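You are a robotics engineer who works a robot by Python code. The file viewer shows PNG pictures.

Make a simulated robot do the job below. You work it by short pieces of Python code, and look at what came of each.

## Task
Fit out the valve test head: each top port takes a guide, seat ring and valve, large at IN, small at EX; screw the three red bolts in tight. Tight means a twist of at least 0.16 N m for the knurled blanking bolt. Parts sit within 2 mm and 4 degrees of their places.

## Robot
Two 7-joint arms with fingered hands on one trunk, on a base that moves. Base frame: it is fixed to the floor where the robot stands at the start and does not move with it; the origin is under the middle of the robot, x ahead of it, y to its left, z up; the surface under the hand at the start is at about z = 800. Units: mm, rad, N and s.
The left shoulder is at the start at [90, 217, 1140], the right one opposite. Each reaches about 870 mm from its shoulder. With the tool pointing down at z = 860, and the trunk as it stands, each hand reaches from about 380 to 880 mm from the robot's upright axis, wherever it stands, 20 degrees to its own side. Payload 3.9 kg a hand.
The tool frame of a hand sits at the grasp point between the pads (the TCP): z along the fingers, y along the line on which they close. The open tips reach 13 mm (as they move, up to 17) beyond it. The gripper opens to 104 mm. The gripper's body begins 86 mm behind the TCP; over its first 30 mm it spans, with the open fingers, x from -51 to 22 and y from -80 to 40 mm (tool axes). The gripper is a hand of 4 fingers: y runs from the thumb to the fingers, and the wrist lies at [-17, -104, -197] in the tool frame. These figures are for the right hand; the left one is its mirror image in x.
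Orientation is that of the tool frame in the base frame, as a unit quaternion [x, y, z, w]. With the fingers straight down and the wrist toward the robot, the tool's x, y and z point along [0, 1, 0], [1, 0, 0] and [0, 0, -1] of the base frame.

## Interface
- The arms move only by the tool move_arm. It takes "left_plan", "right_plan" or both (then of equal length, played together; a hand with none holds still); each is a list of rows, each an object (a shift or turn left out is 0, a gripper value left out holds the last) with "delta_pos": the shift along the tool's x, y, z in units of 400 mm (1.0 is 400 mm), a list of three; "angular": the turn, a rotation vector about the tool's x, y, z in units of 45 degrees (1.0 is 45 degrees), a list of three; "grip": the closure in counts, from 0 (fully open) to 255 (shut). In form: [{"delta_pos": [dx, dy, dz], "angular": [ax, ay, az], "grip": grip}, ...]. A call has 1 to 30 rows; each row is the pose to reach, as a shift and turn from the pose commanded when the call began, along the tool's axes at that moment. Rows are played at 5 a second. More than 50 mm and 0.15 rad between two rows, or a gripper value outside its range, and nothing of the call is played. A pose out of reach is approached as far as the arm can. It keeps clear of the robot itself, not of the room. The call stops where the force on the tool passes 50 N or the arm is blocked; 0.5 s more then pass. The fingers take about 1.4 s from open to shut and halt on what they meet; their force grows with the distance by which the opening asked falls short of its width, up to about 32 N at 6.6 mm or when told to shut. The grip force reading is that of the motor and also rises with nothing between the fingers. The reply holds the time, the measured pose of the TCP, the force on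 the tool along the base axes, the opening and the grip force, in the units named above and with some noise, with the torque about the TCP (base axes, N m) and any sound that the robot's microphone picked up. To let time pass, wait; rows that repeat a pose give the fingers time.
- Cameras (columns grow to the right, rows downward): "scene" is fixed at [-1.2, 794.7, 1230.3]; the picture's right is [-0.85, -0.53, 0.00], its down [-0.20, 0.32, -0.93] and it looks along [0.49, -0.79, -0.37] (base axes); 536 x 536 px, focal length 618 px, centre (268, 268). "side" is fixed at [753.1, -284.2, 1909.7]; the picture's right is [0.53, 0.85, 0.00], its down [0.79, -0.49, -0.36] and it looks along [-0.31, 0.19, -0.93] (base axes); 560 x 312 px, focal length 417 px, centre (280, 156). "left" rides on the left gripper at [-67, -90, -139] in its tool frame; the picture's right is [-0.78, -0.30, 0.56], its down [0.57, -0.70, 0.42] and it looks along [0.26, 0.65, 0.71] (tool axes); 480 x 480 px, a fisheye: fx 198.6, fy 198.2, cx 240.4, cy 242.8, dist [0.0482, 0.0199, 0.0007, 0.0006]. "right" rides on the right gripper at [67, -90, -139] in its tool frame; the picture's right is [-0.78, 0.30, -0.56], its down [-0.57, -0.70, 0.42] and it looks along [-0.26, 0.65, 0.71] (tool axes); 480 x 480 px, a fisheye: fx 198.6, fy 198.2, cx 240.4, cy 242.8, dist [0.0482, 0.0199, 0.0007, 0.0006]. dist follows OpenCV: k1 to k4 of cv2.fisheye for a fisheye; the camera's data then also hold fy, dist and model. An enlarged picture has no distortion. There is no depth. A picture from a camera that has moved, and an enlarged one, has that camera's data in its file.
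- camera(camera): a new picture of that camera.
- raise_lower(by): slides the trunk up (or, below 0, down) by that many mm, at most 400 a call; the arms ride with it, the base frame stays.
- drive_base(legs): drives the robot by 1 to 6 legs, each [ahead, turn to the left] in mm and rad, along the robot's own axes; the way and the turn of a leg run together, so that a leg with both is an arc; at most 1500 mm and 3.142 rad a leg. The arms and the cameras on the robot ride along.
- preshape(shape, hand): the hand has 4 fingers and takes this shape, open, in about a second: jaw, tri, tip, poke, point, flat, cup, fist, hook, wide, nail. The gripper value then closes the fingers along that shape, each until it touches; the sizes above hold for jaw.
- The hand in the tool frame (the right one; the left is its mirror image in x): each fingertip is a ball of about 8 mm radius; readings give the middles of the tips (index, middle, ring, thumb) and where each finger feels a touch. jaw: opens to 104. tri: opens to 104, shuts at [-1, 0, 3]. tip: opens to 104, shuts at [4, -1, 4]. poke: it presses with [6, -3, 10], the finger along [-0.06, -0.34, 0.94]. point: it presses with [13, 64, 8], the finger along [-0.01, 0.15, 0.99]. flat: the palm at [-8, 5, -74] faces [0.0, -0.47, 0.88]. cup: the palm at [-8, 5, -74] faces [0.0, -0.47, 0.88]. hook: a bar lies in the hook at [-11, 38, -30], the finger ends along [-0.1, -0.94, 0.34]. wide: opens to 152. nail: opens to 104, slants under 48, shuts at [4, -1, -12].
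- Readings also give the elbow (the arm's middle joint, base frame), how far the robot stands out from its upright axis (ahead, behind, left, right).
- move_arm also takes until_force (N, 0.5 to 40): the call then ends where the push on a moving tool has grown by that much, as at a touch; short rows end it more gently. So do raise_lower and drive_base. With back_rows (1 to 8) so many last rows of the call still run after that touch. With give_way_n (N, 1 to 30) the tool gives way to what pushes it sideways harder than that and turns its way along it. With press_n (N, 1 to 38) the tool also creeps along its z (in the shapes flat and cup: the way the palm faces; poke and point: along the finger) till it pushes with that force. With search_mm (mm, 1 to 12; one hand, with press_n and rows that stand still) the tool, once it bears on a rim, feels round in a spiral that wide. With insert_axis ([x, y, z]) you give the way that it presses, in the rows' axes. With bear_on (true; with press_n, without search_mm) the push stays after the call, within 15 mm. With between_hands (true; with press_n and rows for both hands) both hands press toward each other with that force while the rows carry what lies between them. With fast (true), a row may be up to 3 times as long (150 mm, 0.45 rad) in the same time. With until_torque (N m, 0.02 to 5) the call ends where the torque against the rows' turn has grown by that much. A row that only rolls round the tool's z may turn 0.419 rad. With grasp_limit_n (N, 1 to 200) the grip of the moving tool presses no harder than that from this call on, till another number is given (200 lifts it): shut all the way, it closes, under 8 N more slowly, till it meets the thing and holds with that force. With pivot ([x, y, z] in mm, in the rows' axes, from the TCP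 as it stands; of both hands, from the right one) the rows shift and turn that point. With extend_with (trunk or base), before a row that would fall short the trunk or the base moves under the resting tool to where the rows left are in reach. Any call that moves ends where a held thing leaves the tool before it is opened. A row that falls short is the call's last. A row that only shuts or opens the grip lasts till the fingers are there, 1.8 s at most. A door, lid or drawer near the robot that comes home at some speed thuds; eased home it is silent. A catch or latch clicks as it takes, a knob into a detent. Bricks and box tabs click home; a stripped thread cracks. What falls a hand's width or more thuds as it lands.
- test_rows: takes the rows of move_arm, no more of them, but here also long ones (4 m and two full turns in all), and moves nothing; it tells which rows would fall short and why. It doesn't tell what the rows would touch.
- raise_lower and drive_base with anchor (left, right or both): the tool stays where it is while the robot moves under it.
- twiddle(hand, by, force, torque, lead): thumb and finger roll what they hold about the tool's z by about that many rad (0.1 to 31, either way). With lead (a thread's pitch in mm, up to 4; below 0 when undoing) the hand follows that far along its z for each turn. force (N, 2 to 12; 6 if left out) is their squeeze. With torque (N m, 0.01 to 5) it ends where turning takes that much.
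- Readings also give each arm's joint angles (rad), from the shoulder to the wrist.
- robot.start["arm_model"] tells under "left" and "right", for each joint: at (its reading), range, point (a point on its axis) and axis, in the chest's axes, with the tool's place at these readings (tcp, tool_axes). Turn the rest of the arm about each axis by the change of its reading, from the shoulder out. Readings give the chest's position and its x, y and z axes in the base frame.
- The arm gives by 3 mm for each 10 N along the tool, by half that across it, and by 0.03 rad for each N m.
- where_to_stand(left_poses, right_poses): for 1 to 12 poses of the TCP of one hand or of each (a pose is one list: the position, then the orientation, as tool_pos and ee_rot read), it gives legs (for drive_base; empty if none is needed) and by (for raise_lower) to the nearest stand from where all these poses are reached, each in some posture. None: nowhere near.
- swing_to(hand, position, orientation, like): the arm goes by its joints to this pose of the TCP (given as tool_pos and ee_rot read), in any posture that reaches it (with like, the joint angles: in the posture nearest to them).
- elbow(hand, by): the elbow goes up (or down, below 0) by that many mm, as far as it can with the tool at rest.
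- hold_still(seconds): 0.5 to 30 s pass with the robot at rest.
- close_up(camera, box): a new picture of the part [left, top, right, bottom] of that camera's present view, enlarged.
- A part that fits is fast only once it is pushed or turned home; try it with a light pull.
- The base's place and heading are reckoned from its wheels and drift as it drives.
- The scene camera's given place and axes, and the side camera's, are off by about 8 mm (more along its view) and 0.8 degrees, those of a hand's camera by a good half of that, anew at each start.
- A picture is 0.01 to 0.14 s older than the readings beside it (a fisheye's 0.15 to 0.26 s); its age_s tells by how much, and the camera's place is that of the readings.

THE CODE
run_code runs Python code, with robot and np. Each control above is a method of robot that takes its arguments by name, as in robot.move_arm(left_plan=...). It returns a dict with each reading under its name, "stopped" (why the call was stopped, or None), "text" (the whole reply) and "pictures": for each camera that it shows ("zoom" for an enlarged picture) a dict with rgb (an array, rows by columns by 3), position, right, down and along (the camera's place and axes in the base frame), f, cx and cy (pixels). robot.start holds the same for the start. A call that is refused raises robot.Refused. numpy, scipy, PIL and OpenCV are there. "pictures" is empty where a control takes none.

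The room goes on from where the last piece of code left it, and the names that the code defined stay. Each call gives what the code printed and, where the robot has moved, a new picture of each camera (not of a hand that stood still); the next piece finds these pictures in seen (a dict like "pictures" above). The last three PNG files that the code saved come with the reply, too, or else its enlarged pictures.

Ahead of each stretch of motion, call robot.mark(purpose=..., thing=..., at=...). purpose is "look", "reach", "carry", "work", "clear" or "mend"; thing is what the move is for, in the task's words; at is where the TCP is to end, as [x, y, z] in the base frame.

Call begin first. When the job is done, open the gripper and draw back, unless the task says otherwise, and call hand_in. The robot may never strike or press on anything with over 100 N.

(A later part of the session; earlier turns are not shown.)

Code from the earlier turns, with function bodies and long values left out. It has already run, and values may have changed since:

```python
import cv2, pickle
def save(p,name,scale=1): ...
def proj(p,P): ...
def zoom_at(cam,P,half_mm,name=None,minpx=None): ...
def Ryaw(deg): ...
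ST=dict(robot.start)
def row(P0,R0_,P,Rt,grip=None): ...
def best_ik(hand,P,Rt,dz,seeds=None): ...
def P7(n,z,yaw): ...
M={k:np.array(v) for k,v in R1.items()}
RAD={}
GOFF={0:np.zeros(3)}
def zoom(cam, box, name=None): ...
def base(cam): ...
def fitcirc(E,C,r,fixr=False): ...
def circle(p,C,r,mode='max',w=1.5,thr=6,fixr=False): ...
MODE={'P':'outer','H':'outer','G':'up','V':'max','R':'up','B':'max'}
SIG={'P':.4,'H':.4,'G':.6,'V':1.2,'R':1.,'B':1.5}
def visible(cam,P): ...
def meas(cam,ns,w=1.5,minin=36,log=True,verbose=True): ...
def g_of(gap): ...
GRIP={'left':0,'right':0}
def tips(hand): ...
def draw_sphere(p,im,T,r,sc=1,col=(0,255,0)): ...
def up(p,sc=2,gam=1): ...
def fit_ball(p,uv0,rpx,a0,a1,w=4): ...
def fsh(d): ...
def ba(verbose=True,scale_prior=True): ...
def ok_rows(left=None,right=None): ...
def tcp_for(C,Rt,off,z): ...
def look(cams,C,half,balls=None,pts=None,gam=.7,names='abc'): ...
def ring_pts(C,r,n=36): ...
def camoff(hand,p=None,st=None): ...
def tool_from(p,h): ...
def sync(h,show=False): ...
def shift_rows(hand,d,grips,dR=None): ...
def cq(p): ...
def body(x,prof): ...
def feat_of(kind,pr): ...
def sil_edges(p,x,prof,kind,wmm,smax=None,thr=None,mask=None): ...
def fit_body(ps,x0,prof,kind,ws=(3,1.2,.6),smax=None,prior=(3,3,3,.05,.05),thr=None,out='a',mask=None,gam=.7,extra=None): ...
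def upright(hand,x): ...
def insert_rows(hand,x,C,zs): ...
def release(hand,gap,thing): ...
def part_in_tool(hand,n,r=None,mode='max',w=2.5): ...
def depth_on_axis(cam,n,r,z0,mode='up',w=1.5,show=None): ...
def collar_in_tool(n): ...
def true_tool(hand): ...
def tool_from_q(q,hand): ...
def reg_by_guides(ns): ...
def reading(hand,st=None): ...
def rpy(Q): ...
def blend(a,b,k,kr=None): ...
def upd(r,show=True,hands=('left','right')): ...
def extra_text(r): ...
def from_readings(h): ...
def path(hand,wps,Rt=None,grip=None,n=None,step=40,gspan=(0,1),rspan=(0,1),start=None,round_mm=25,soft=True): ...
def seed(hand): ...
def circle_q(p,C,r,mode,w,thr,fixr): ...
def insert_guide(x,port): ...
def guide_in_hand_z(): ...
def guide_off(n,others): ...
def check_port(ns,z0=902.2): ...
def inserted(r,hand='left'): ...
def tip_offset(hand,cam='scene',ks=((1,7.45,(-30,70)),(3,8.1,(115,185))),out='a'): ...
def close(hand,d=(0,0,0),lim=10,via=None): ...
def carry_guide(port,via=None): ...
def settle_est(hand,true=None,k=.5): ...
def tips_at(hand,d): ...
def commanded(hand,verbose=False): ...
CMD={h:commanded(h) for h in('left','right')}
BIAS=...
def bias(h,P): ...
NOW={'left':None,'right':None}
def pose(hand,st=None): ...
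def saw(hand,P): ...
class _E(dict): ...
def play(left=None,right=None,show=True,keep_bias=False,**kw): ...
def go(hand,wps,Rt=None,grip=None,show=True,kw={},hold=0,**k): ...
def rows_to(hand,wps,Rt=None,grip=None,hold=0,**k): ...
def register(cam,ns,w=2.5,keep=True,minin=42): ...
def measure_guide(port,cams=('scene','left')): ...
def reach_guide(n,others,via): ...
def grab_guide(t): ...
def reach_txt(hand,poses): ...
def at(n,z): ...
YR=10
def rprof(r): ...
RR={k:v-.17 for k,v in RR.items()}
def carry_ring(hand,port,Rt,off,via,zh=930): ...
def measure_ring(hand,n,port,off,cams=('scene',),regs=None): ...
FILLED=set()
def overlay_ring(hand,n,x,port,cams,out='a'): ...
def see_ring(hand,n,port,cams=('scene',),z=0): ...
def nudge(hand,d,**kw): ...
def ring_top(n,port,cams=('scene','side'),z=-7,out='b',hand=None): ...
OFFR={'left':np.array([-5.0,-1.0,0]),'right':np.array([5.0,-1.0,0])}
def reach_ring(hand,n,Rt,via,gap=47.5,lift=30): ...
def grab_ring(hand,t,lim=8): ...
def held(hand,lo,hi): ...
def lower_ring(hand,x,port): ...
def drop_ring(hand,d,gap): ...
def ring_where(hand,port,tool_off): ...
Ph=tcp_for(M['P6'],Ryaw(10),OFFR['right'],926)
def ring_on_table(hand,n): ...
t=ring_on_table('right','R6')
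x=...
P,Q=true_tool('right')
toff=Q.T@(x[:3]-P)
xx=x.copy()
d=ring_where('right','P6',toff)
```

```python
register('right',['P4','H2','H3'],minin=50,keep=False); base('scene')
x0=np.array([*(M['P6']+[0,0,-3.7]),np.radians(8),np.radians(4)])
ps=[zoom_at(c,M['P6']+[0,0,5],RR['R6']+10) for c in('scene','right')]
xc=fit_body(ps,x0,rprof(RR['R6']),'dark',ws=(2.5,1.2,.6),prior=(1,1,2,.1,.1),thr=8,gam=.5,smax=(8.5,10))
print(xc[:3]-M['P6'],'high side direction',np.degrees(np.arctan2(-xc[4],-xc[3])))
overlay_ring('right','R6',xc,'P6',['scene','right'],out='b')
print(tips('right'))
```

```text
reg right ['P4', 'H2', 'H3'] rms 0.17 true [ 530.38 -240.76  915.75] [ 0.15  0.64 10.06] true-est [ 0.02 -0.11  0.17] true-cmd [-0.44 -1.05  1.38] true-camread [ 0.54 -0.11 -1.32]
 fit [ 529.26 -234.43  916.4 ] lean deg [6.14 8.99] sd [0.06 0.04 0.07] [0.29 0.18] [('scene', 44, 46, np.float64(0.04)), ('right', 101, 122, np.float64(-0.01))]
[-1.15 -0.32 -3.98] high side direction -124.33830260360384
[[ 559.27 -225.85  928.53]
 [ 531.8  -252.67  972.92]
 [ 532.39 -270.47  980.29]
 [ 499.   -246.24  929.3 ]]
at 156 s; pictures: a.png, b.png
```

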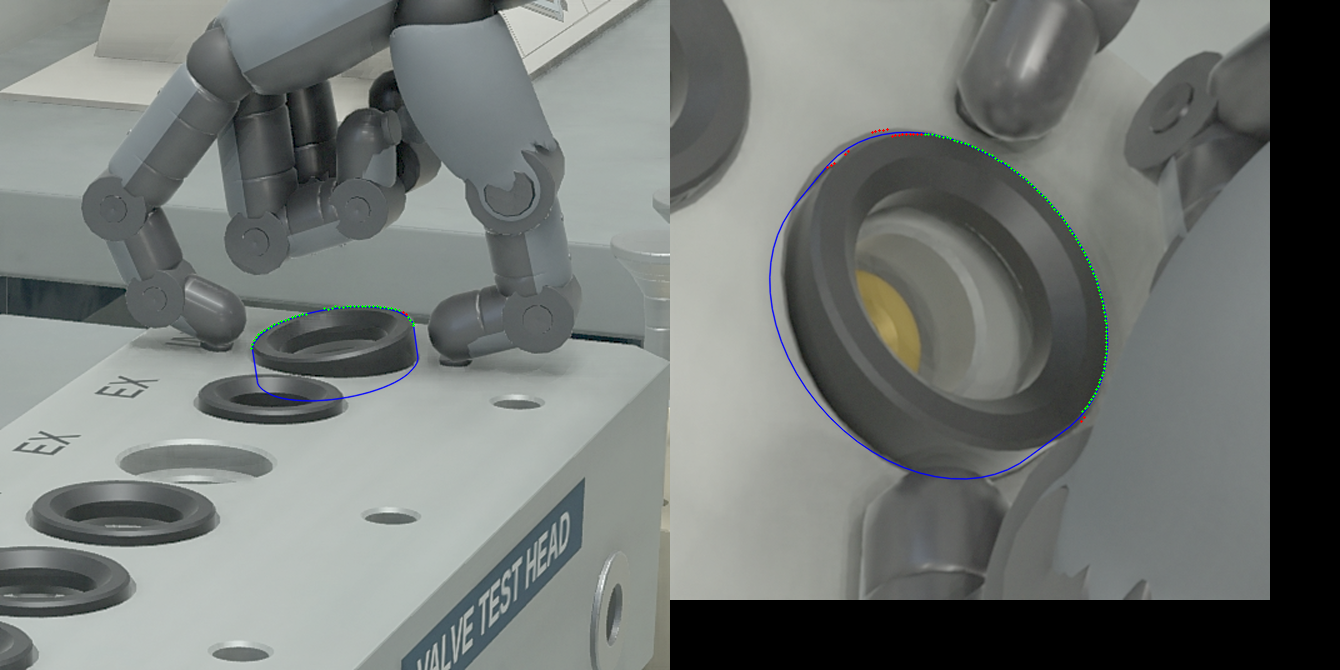

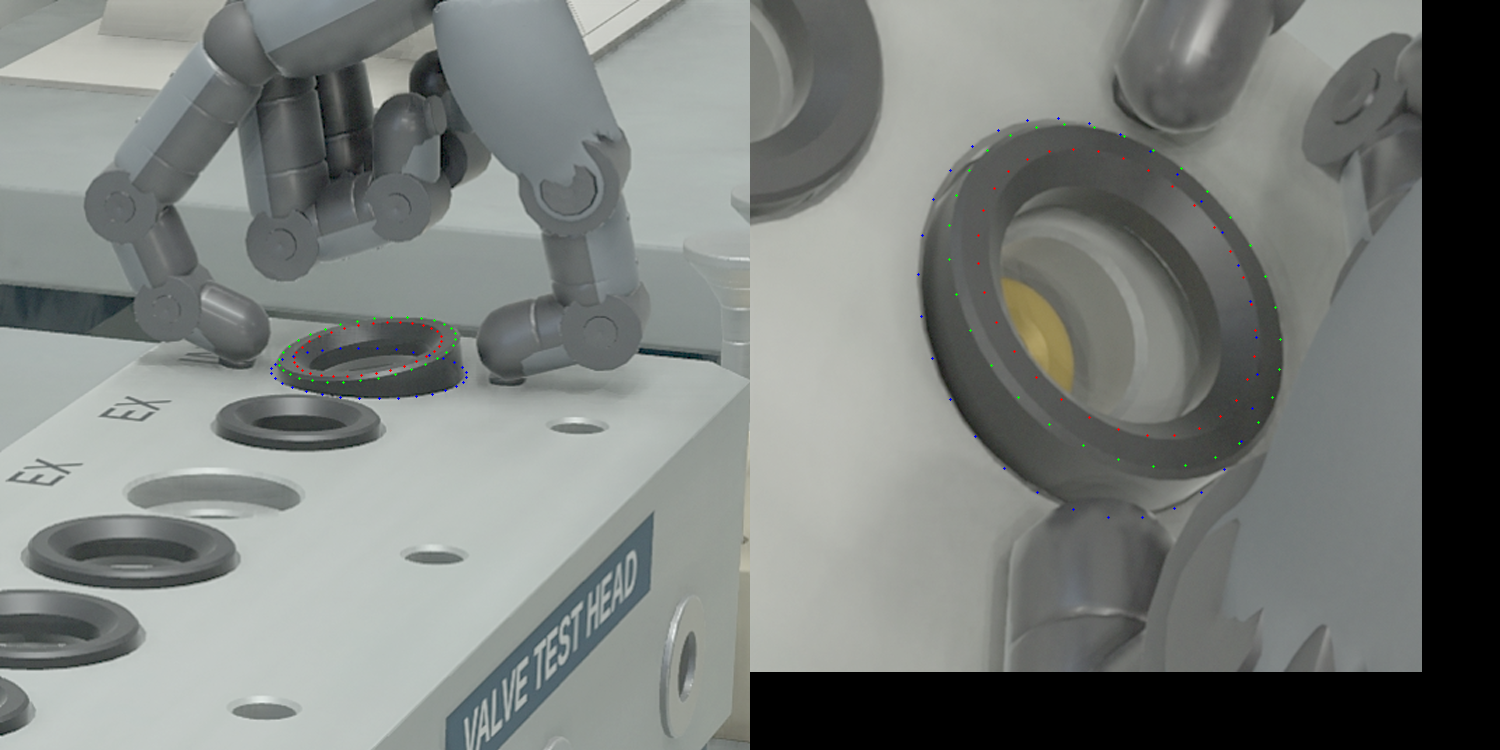

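```python
P,Q=pose('right'); T1=P+[17,-3.5,0]
robot.mark(purpose='mend',thing='seat ring',at=[T1[0],T1[1],919])
Qn=Ryaw(10)
r=play(right=[row(P,Q,P+[0,0,7],Q),row(P,Q,P+[3,-.6,13.5],Qn),row(P,Q,P+[12,-2.5,14.5],Qn),row(P,Q,T1+[0,0,13],Qn)],show=False)
P,Q=pose('right')
r=play(right=[row(P,Q,[P[0]+dx,P[1]+dx,z],Q) for dx,z in((0,926.5),(.3,924),(.7,921.5),(1,919.3),(1,917.5))],until_force=8); print(ST.get('right_touch'))
ring_top('R6','P6',cams=('scene','right'));
```

```text
t=158.6 stop=None
 right: read [ 549.1 -242.1  918.2] [0.1  0.24 9.98] est [ 548.38 -243.26  917.5 ] [ 0.  0. 10.] F[0.4, -0.4, 2.8] T[0.0, 0.08, 0.0] gap 47.2 gf 0.1
[None, None, None, [1.8, -31.6, -3.8]]
at 159 s; pictures: scene, right, side, b.png
```

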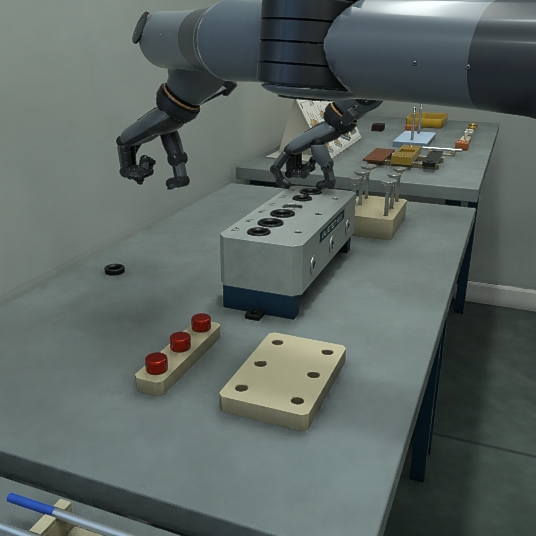

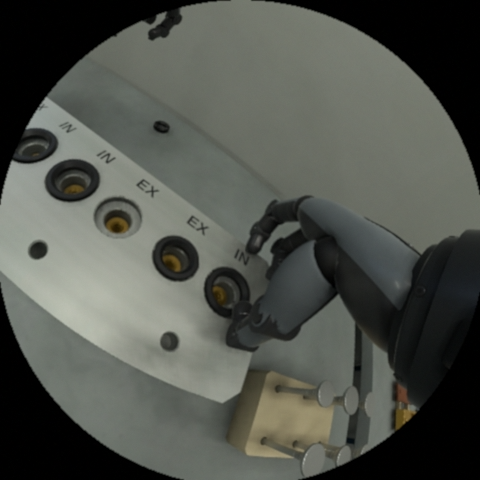

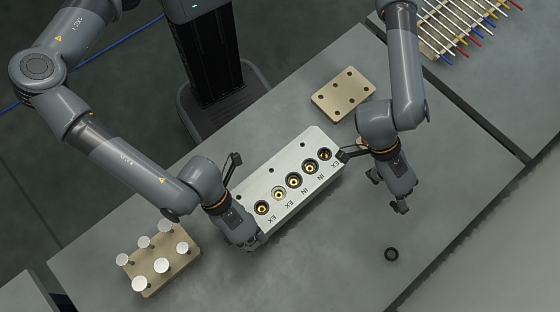

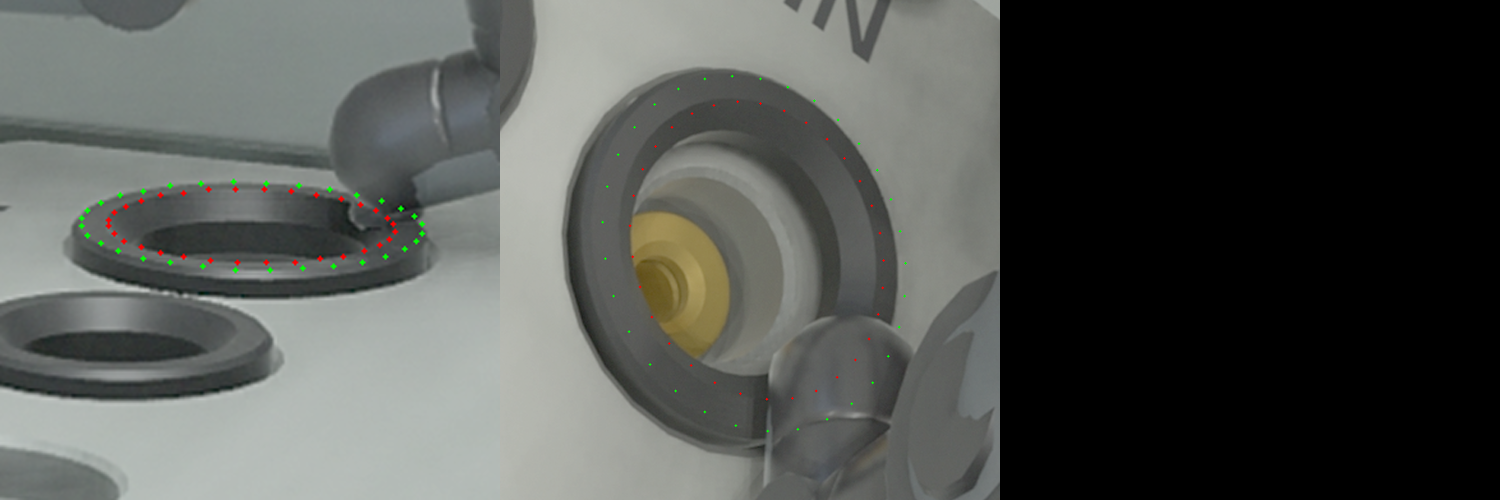

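```python
FILLED.add('P6')
def best_ik2(hand,P,Rt,bx,dz):
    return best_ik(hand,np.array(P)-[bx,0,0],Rt,dz)
for bx in (10,25,40):
    out=[]
    for h,n,z,yaw in [('left','R4',796,10),('left','P4',920,10),('left','B1',835,10),('left','B1',950,10),('left','H1',935,10),('left','H3',935,-10),('right','V4',921,-10),('right','V4',1040,-10),('right','V6',1040,-10),('right','V3',921,-10),('right','P6',1040,0),('right','P1',1040,10),('right','P1',935,10)]:
        q,e,m=best_ik2(h,at(n,z),Ryaw(yaw),bx,48); out.append(f"{n}@{z}:{e:.0f}/{m:.2f}")
    print(bx,' '.join(out))
print(ST['chest position'],ST['robot x, y, heading'])
```

```text
10 R4@796:0/0.29 P4@920:0/0.60 B1@835:0/0.35 B1@950:0/0.29 H1@935:0/0.46 H3@935:0/0.60 V4@921:0/0.37 V4@1040:0/0.29 V6@1040:16/0.01 V3@921:1/0.01 P6@1040:0/0.48 P1@1040:0/0.53 P1@935:0/0.54
25 R4@796:0/0.51 P4@920:0/0.60 B1@835:0/0.30 B1@950:0/0.28 H1@935:0/0.42 H3@935:0/0.60 V4@921:0/0.34 V4@1040:0/0.27 V6@1040:18/0.01 V3@921:1/0.01 P6@1040:0/0.43 P1@1040:0/0.49 P1@935:0/0.50
40 R4@796:0/0.60 P4@920:0/0.60 B1@835:0/0.26 B1@950:0/0.23 H1@935:0/0.39 H3@935:0/0.60 V4@921:0/0.30 V4@1040:0/0.25 V6@1040:20/0.01 V3@921:1/0.01 P6@1040:0/0.38 P1@1040:0/0.46 P1@935:0/0.46
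[-103.3, -0.2, 1172.2] [-101.4, -0.6, 0.001]
at 159 s; pictures: none, as the robot has not moved
```

```python
P,Q=pose('right')
robot.mark(purpose='clear',thing='seat ring',at=[365,-395,990])
go('right',[P+[0,0,40],[365,-395,990]],Ryaw(-12),step=42,rspan=(.15,1))
ring_top('R6','P6',cams=('scene','side'));
robot.mark(purpose='reach',thing='seat ring',at=[778,55,796])
r=robot.drive_base(legs=[[125,0]]); upd(r,False); extra_text(r)
GRP=2; GOFF[2]=np.zeros(3)
for h in('left','right'):
    old=CMD[h][0]; CMD[h]=commanded(h,True); NOW[h]=None
    BIAS[h]=[(CMD[h][0].copy(),np.mean([b for a,b in BIAS[h]],0))]
upd(r); print(ST['robot x, y, heading'],ST['chest position'])
```

```text
t=161.1 stop=None
 right: read [ 365.7 -392.8  990.2] [ -0.06  -0.25 -12.02] est [ 365.01 -395.    990.01] [  0.   0. -12.] F[0.7, -0.9, 0.3] T[-0.01, 0.0, -0.01] gap 47.9 gf 0.0
 commanded [776.77  70.19 975.51] [-0.07 -0.13  9.82] rms 0.53
 commanded [ 489.88 -393.31  990.44] [ -0.07  -0.13 -12.08] rms 0.54
t=163.0 stop=None
 left: read [776.7  70.4 975.5] [-0.09 -0.07  9.66] est [778.7   70.28 976.12] [-0.07 -0.13  9.82] F[-0.5, -0.3, -0.8] T[-0.02, -0.01, -0.02] gap 47.5 gf 0.1
 right: read [ 489.3 -393.2  991.3] [ -0.06  -0.25 -12.02] est [ 489.03 -394.31  990.88] [ -0.07  -0.13 -12.08] F[-0.8, 0.6, 0.3] T[0.0, -0.01, 0.0] gap 47.9 gf 0.1
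[22.1, -1.9, -0.002] [19.7, 0.2, 1172.4]
at 163 s; pictures: scene, right, left, side, b.png
```

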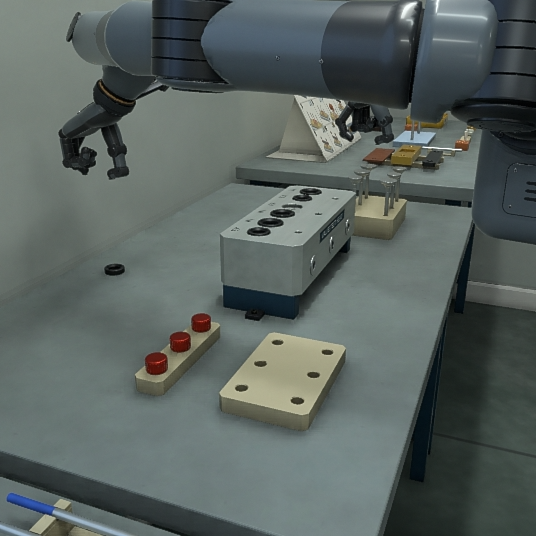

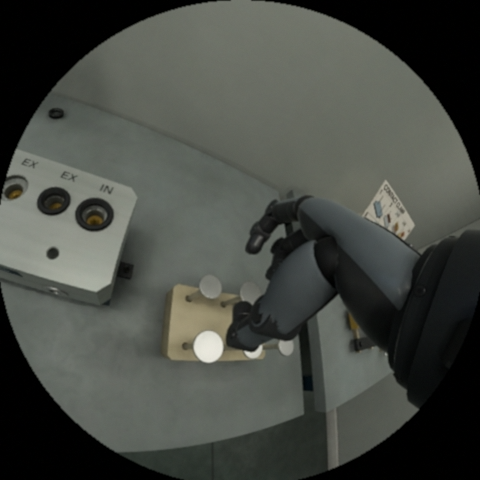

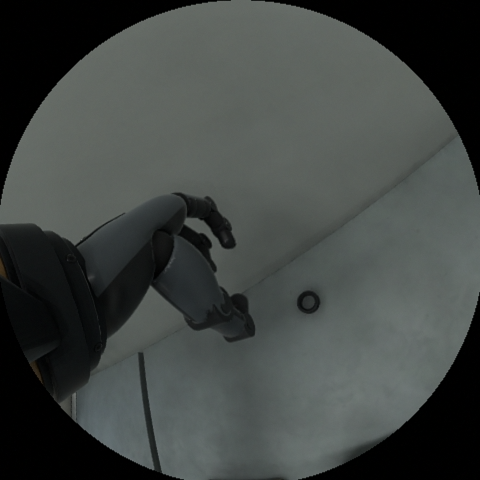

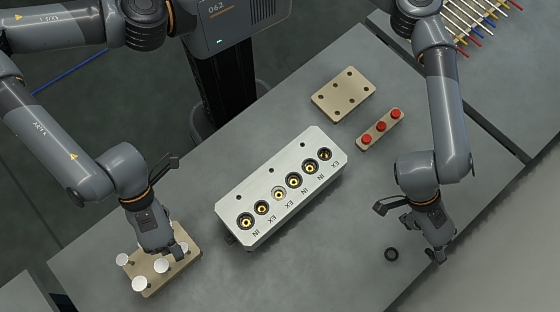

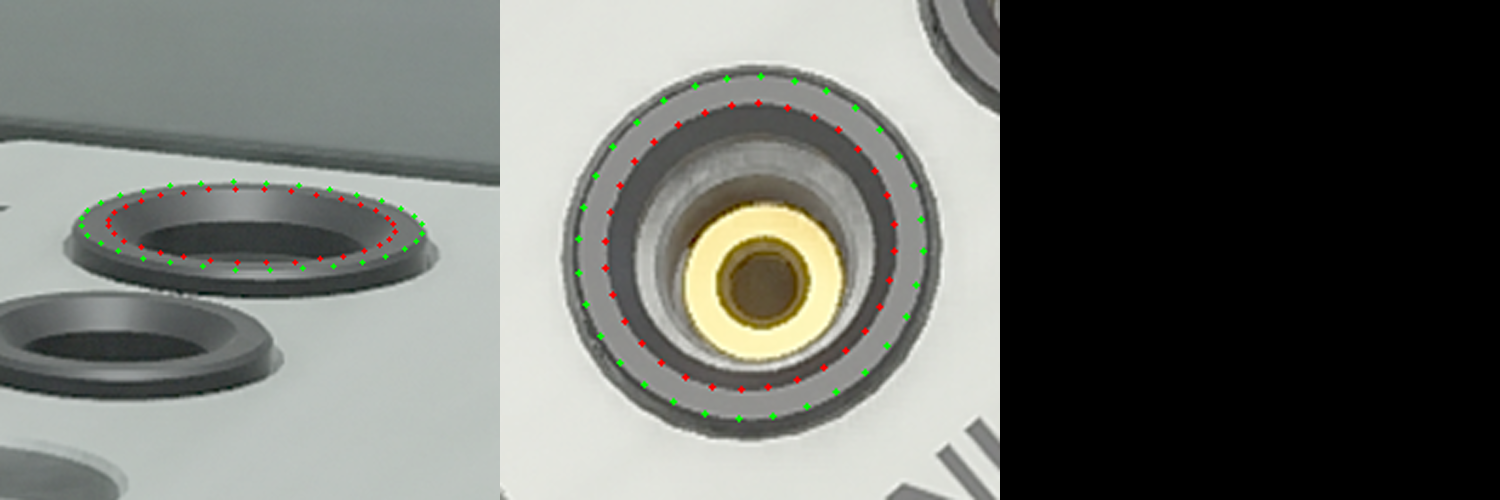

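```python
Pr=tcp_for(M['R4'],Ryaw(YR),OFFR['left'],815)
go('left',[Pr+[0,0,45],Pr],Ryaw(YR),grip=g_of(47.5),step=40,hold=1)
t=ring_on_table('left','R4')
if np.linalg.norm((t-OFFR['left'])[:2])<4.5:
    r=grab_ring('left',t)
    if r and held('left',26,36):
        carry_ring('left','P4',Ryaw(YR),[-4.3,-1.0,0],via=[[680,-20,952]],zh=927)
        x=measure_ring('left','R4','P4',[-4.3,-1.0,-3.6],cams=('scene',))
```

```text
t=165.0 stop=None
 left: read [776.2  56.  813.1] [-0.01 -0.16  9.66] est [778.68  54.97 815.  ] [ 0.  0. 10.] F[-0.1, 0.1, -0.5] T[0.0, 0.03, 0.02] gap 47.5 gf 0.1
 fit [777.53  47.32 801.58] lean deg [-0.01  0.  ] sd [0.05 0.04 0.08] [0.03 0.03] [('left', 186, 207, np.float64(0.01))]
 ring seen - map [-1.03 -2.55  1.39] in tool [-7.33 -2.46 13.42]
 shift [-0.83 -2.04]
  (commanded pose read back) [776.05  53.2  795.74]
t=166.7 stop=None
 left: read [776.6  53.4 795.9] [-0.09 -0.07  9.66] est [777.97  53.29 796.35] [0.   0.01 9.99] F[-0.1, 0.8, 2.4] T[-0.01, 0.04, 0.01] gap 47.5 gf 0.0
[None, None, None, [-6.2, -28.1, -3.9]]
  (commanded pose read back) [775.81  53.29 794.34]
t=168.2 stop=None
 left: read [775.6  52.5 794.9] [-0.09 -0.07  9.66] est [777.74  53.38 794.95] [0.   0.02 9.99] F[-0.2, -1.2, 2.1] T[0.0, 0.07, 0.03] gap 32.0 gf 7.1
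[[-9.5, 21.1, -12.5], [11.6, -2.4, -51.1], [30.2, -6.5, -59.2], [0.3, -24.7, -13.8]] [[-7.9, 16.2, -11.8], None, None, [-0.7, -18.8, -12.5]]
t=172.2 stop=None
 left: read [ 511.8 -127.4  925.5] [-0.01 -0.16  9.66] est [ 512.92 -126.06  927.  ] [ 0.  0. 10.] F[-0.2, 0.1, -0.7] T[0.0, 0.02, 0.0] gap 31.7 gf 3.5
  [[-9.1, 22.0, -11.8], [11.0, -3.1, -53.5], [29.5, -5.1, -61.9], [-1.3, -24.7, -13.4]] [[-8.2, 17.1, -11.9], None, None, [-0.4, -18.4, -13.0]]
 reg left ['H1', 'H2', 'H3'] rms 0.21 true [ 514.   -126.34  926.2 ] [ 0.07 -0.03  9.96] true-est [ 1.07 -0.28 -0.8 ] true-cmd [ 3.   -0.19 -0.19] true-camread [ 2.2  -0.8   1.27]
 fit [ 513.38 -130.64  930.27] lean deg [ 0.89 -0.02] sd [0.03 0.02 0.02] [0.1  0.08] [('scene', 74, 78, np.float64(-0.03)), ('left', 122, 157, np.float64(-0.0))]
 bottom - port [ 0.7  -0.17  9.89] in tool [-4.12 -1.35 -4.08]
at 172 s; pictures: scene, left, side, a.png
```

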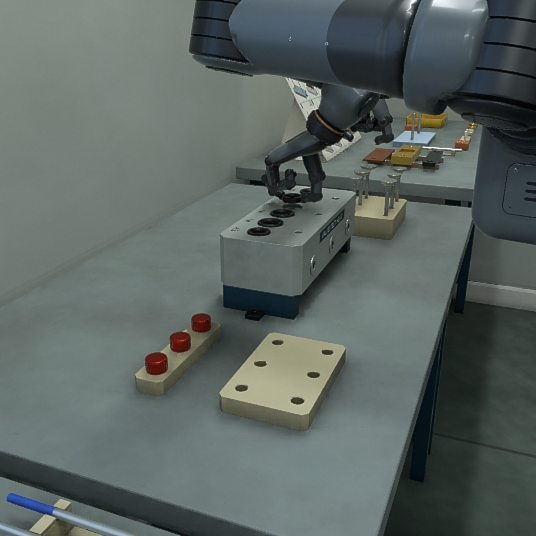

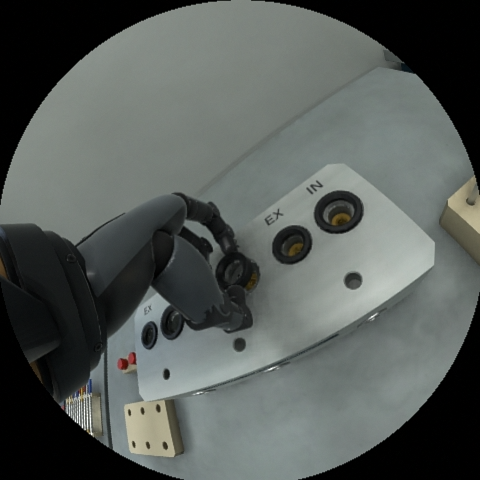

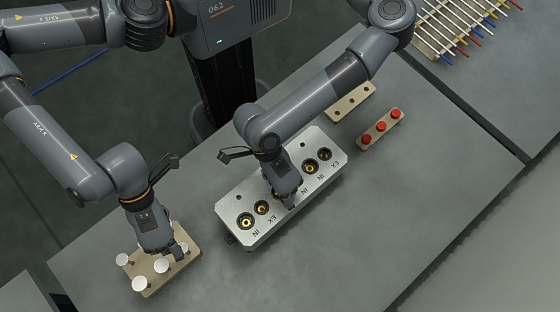

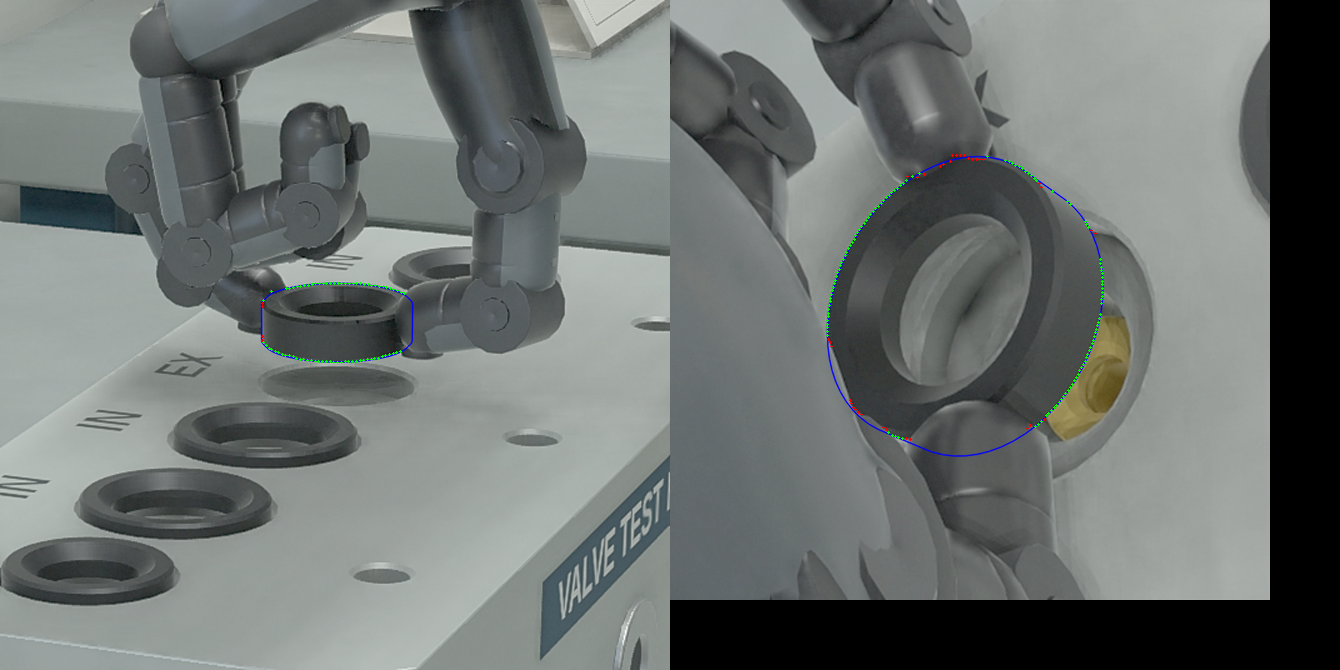

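```python
for i,r_ in zip(range(1,7),[13.88,16.88,16.88,13.88,13.88,16.88]):
    M[f'S{i}']=M[f'P{i}']+[0,0,3.0]; RAD[f'S{i}']=r_
MODE['S']='max'; SIG['S']=1.0
P,Q=true_tool('left'); toff=Q.T@(x[:3]-P)
xx=x.copy(); xx[1]-=.3
r=lower_ring('left',xx,'P4')
register('left',['H1','H2','H3','S5','S6'],minin=45,keep=False); P,Q=true_tool('left'); d=P+Q@toff-M['P4']; print(d)
if np.linalg.norm(d[:2])<1.8 and d[2]<1.8:
    drop_ring('left',-d[:2] if np.linalg.norm(d[:2])>.6 else [0,0],45)
ring_top('R4','P4',cams=('scene','side','left'));
```

```text
(commanded pose read back) [ 510.59 -125.43  915.62]
t=174.0 stop=stopped in row 5 (left hand): the force on the tool changed by as much as was asked; the commanded pose now lies on the row's line, as far along as the tool got
 left: read [ 510.2 -125.8  916.2] [ 0.12 -0.5   9.82] est [ 513.59 -125.63  915.43] [-0.12 -0.53 10.01] F[0.5, -0.6, 0.3] T[-0.04, 0.09, 0.02] gap 30.9 gf 4.5
  >> ["stopped in row 5 (left hand): the force on the tool changed by as much as was asked; the commanded pose now lies on the row's line, as far along as the tool got"]
 reg left ['H1', 'H2', 'H3', 'S5'] rms 0.28 true [ 512.87 -125.76  916.27] [ 0.21 -0.45  9.98] true-est [-0.72 -0.13  0.84] true-cmd [ 2.28 -0.32  0.65] true-camread [ 1.81 -0.65  0.16]
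[-0.46  0.4  -0.06]
t=175.6 stop=None
 left: read [ 511.9 -126.3  916.3] [ 0.12 -0.5   9.82] est [ 513.32 -126.16  916.27] [-0.12 -0.53 10.01] F[0.3, 0.1, 0.8] T[0.0, 0.04, 0.02] gap 46.1 gf 0.1
[[-10.8, 29.2, -11.5], [12.1, -3.2, -45.8], [30.0, -6.8, -53.9], [-0.5, -31.5, -13.0]] [[-15.2, 25.3, -3.1], None, None, [-5.7, -27.1, -4.0]]
at 176 s; pictures: scene, left, side, b.png
```

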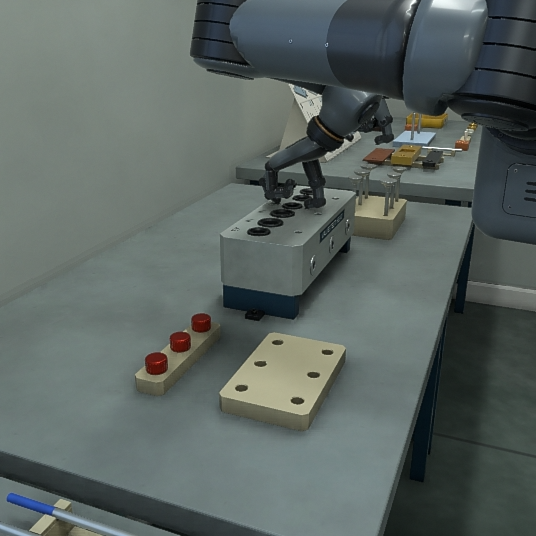

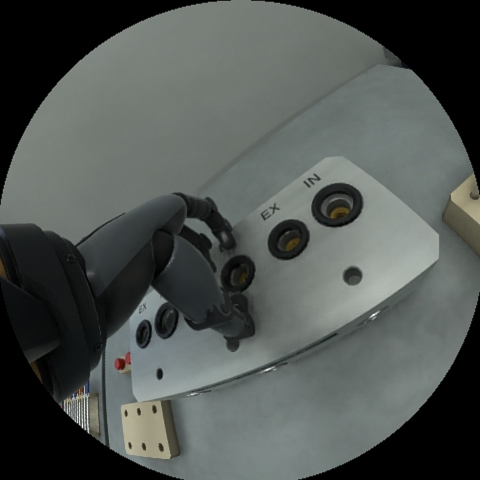

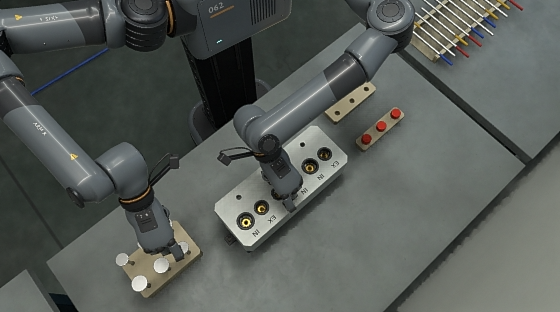

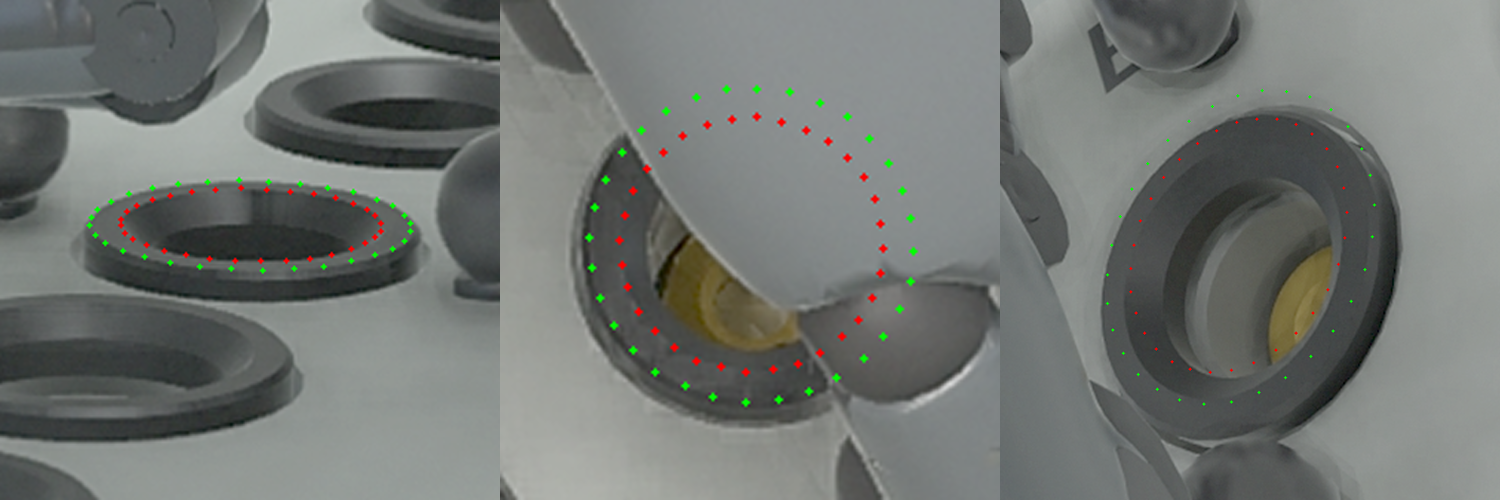

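```python
FILLED.add('P4')
for n in RAD:
    if n[0]=='V': print(n,RAD[n],M[n])
register('right',['V1','V2','V4','V5','V6','H3','S5','S6'],w=3,minin=40,keep=False)
VR={'V1':14.9,'V5':14.9,'V6':14.9,'V2':17.9,'V3':17.9,'V4':17.9}
OFFV=np.array([-1.0,.7,0])
def clearance(n,yaw,others):
    gap=2*VR[n]+12; a=gap/2+7.5; Q=Ryaw(yaw); P=tcp_for(M[n],Q,OFFV,922.8); worst=99
    parts=[((10,a,4),7.5),((-11,a,4),7.5),((0,-a-2,3),8.1),((10,a+5,9),5),((-11,a+5,9),5),((0,-a-7,9),6),((10,a+11,-10),11),((-11,a+11,-10),11),((0,-a-9,-13),13)]
    for o in others:
        for t,r_ in parts:
            X=P+Q@np.array(t,float); dr=max(0,np.linalg.norm((X-M[o])[:2])-VR[o]); dz=max(0,X[2]-921)
            worst=min(worst,np.hypot(dr,dz)-r_)
    return round(worst,1)
order=['V1','V4','V2','V5','V3','V6']
for i,n in enumerate(order):
    print(n,[(yaw,clearance(n,yaw,order[i+1:])) for yaw in(-10,-20,-30)])
    for yaw in(-12,-25): print('   ',yaw,reach_txt('right',[(at(n,980),Ryaw(yaw)),(at(n,922),Ryaw(yaw)),(at(n,1055),Ryaw(yaw))])[:110])
```

```text
V1 14.5824 [ 507.31 -390.57  921.12]
V2 17.5584 [ 517.37 -450.    921.08]
V3 17.5584 [ 527.62 -509.18  921.11]
V4 17.5584 [ 438.39 -402.39  921.18]
V5 14.5824 [ 448.46 -461.77  921.16]
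V6 14.5824 [ 458.52 -521.01  921.15]
 reg right ['V1', 'V2', 'V4', 'V6', 'H3', 'S6'] rms 0.28 true [ 490.06 -393.82  991.11] [ -0.14  -0.19 -12.  ] true-est [1.03 0.49 0.23] true-cmd [ 0.18 -0.51  0.68] true-camread [ 0.93 -0.1  -0.32]
V1 [(-10, np.float64(11.2)), (-20, np.float64(15.5)), (-30, np.float64(11.0))]
    -12 every row is in reach
    -25 every row is in reach
V4 [(-10, np.float64(23.2)), (-20, np.float64(20.0)), (-30, np.float64(13.6))]
    -12 every row is in reach
    -25 every row is in reach
V2 [(-10, np.float64(11.8)), (-20, np.float64(16.7)), (-30, np.float64(10.8))]
    -12 every row is in reach
    -25 every row is in reach
V5 [(-10, np.float64(24.8)), (-20, np.float64(19.6)), (-30, np.float64(13.4))]
    -12 every row is in reach
    -25 every row is in reach
V3 [(-10, np.float64(12.0)), (-20, np.float64(16.9)), (-30, np.float64(22.9))]
    -12 every row is in reach
    -25 every row is in reach
V6 [(-10, 99), (-20, 99), (-30, 99)]
    -12 right hand would fall short: row 1, 2, 3 (row 1: joint 7 at its end (1 is at the shoulder); short by 21.0 mm a
    -25 every row is in reach
at 176 s; pictures: scene, side, 1178_zoom.png, 1179_zoom.png, 1180_zoom.png
```

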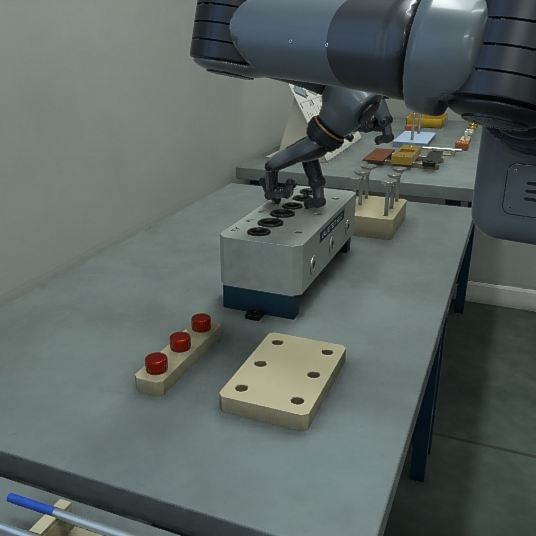

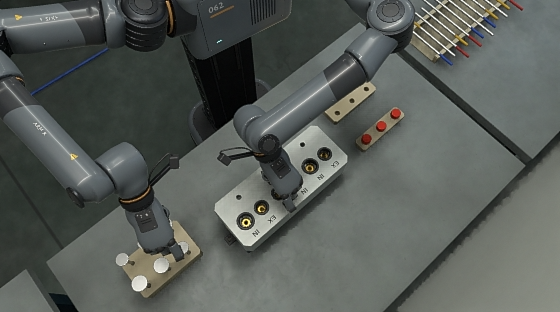

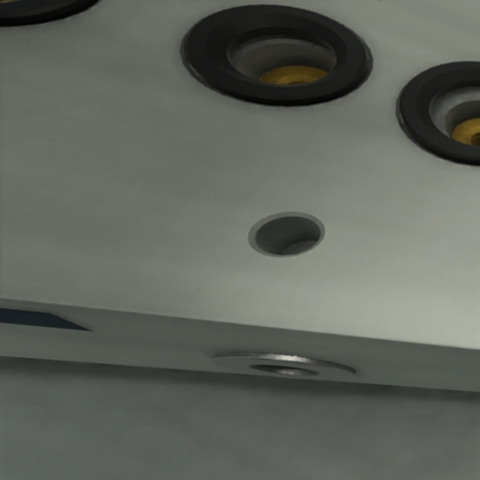

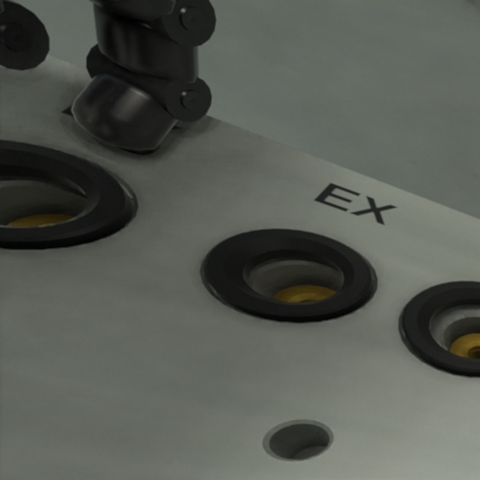

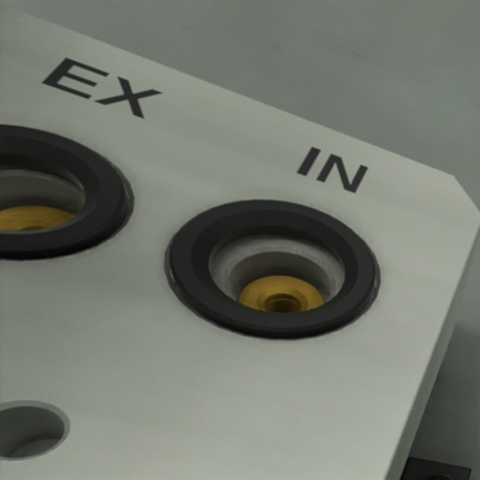

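```python
YV=-20; ZV=922.8
Pv=tcp_for(M['V1'],Ryaw(YV),OFFV,ZV)
robot.mark(purpose='reach',thing='valve',at=Pv.tolist())
P,Q=pose('left')
L=rows_to('left',[P+[0,0,45],[470,310,1060]],Ryaw(10),step=46)
Rr=rows_to('right',[Pv+[0,0,35],Pv],Ryaw(YV),grip=g_of(42),n=len(L),gspan=(0,.25),rspan=(0,.6),hold=1)
ok_rows(L,Rr)
r=upd(robot.preshape(shape='tri',hand='right'),hands=['right']); GRIP['right']=0
r=play(L,Rr); print(ST['right_fingertips'])
def valve_off(n,others):
    register('right',[n]+others,w=2.5,minin=40,keep=False)
    P,Q=true_tool('right'); p=zoom_at('right',M[n],VR[n]+12)
    c,uv=circle_q(p,M[n],RAD[n],'max',1.5,4,True); im=up(p,1.5,.7)
    for u,v in proj(cq(p),ring_pts(c[0],c[1],60)): cv2.circle(im,(int(u*1.5),int(v*1.5)),1,(255,0,0),-1)
    save(im,'a'); t=Q.T@(c[0]-P); print(' seen-map',c[0]-M[n],c[2],'in tool',t); return t
t=valve_off('V1',['V4','V5','H3','S6'])
look(['scene'],M['V1'],35,tips('right')[[0,1,3]],None,names='c')
```

```text
t=176.5 stop=None
 right: read [ 489.8 -393.   991.1] [  0.02  -0.16 -12.02] est [ 490.06 -393.82  991.11] [ -0.07  -0.13 -12.08] F[0.3, -0.6, -0.5] T[0.02, 0.03, 0.01] gap 92.5 gf 0.1
t=179.9 stop=None
 left: read [ 467.6  310.1 1060.1] [ 0.15 -0.18 10.3 ] est [ 470.  310. 1060.] [ 0.  0. 10.] F[-0.1, 1.1, 0.4] T[0.01, 0.0, -0.02] gap 44.2 gf 0.1
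 right: read [ 509.1 -388.5  921.3] [  0.09  -0.07 -20.11] est [ 507.   -389.39  922.8 ] [  0.   0. -20.] F[-0.5, 0.3, 0.7] T[0.02, -0.02, -0.01] gap 41.6 gf 0.0
[[9.3, 29.0, 4.3], [-11.2, 28.2, 4.2], [-29.5, -7.3, -54.4], [-0.4, -28.7, 2.5]]
 reg right ['V1', 'V4', 'V5', 'S6'] rms 0.55 true [ 508.34 -388.62  922.7 ] [  0.02  -0.   -19.91] true-est [ 1.34  0.78 -0.1 ] true-cmd [1.06 0.04 0.47] true-camread [ 2.24  0.03 -0.36]
 seen-map [ 0.42 -0.13  0.  ] 41 in tool [-2.16  0.14  1.58]
at 180 s; pictures: scene, right, left, side, a.png, c.png
```

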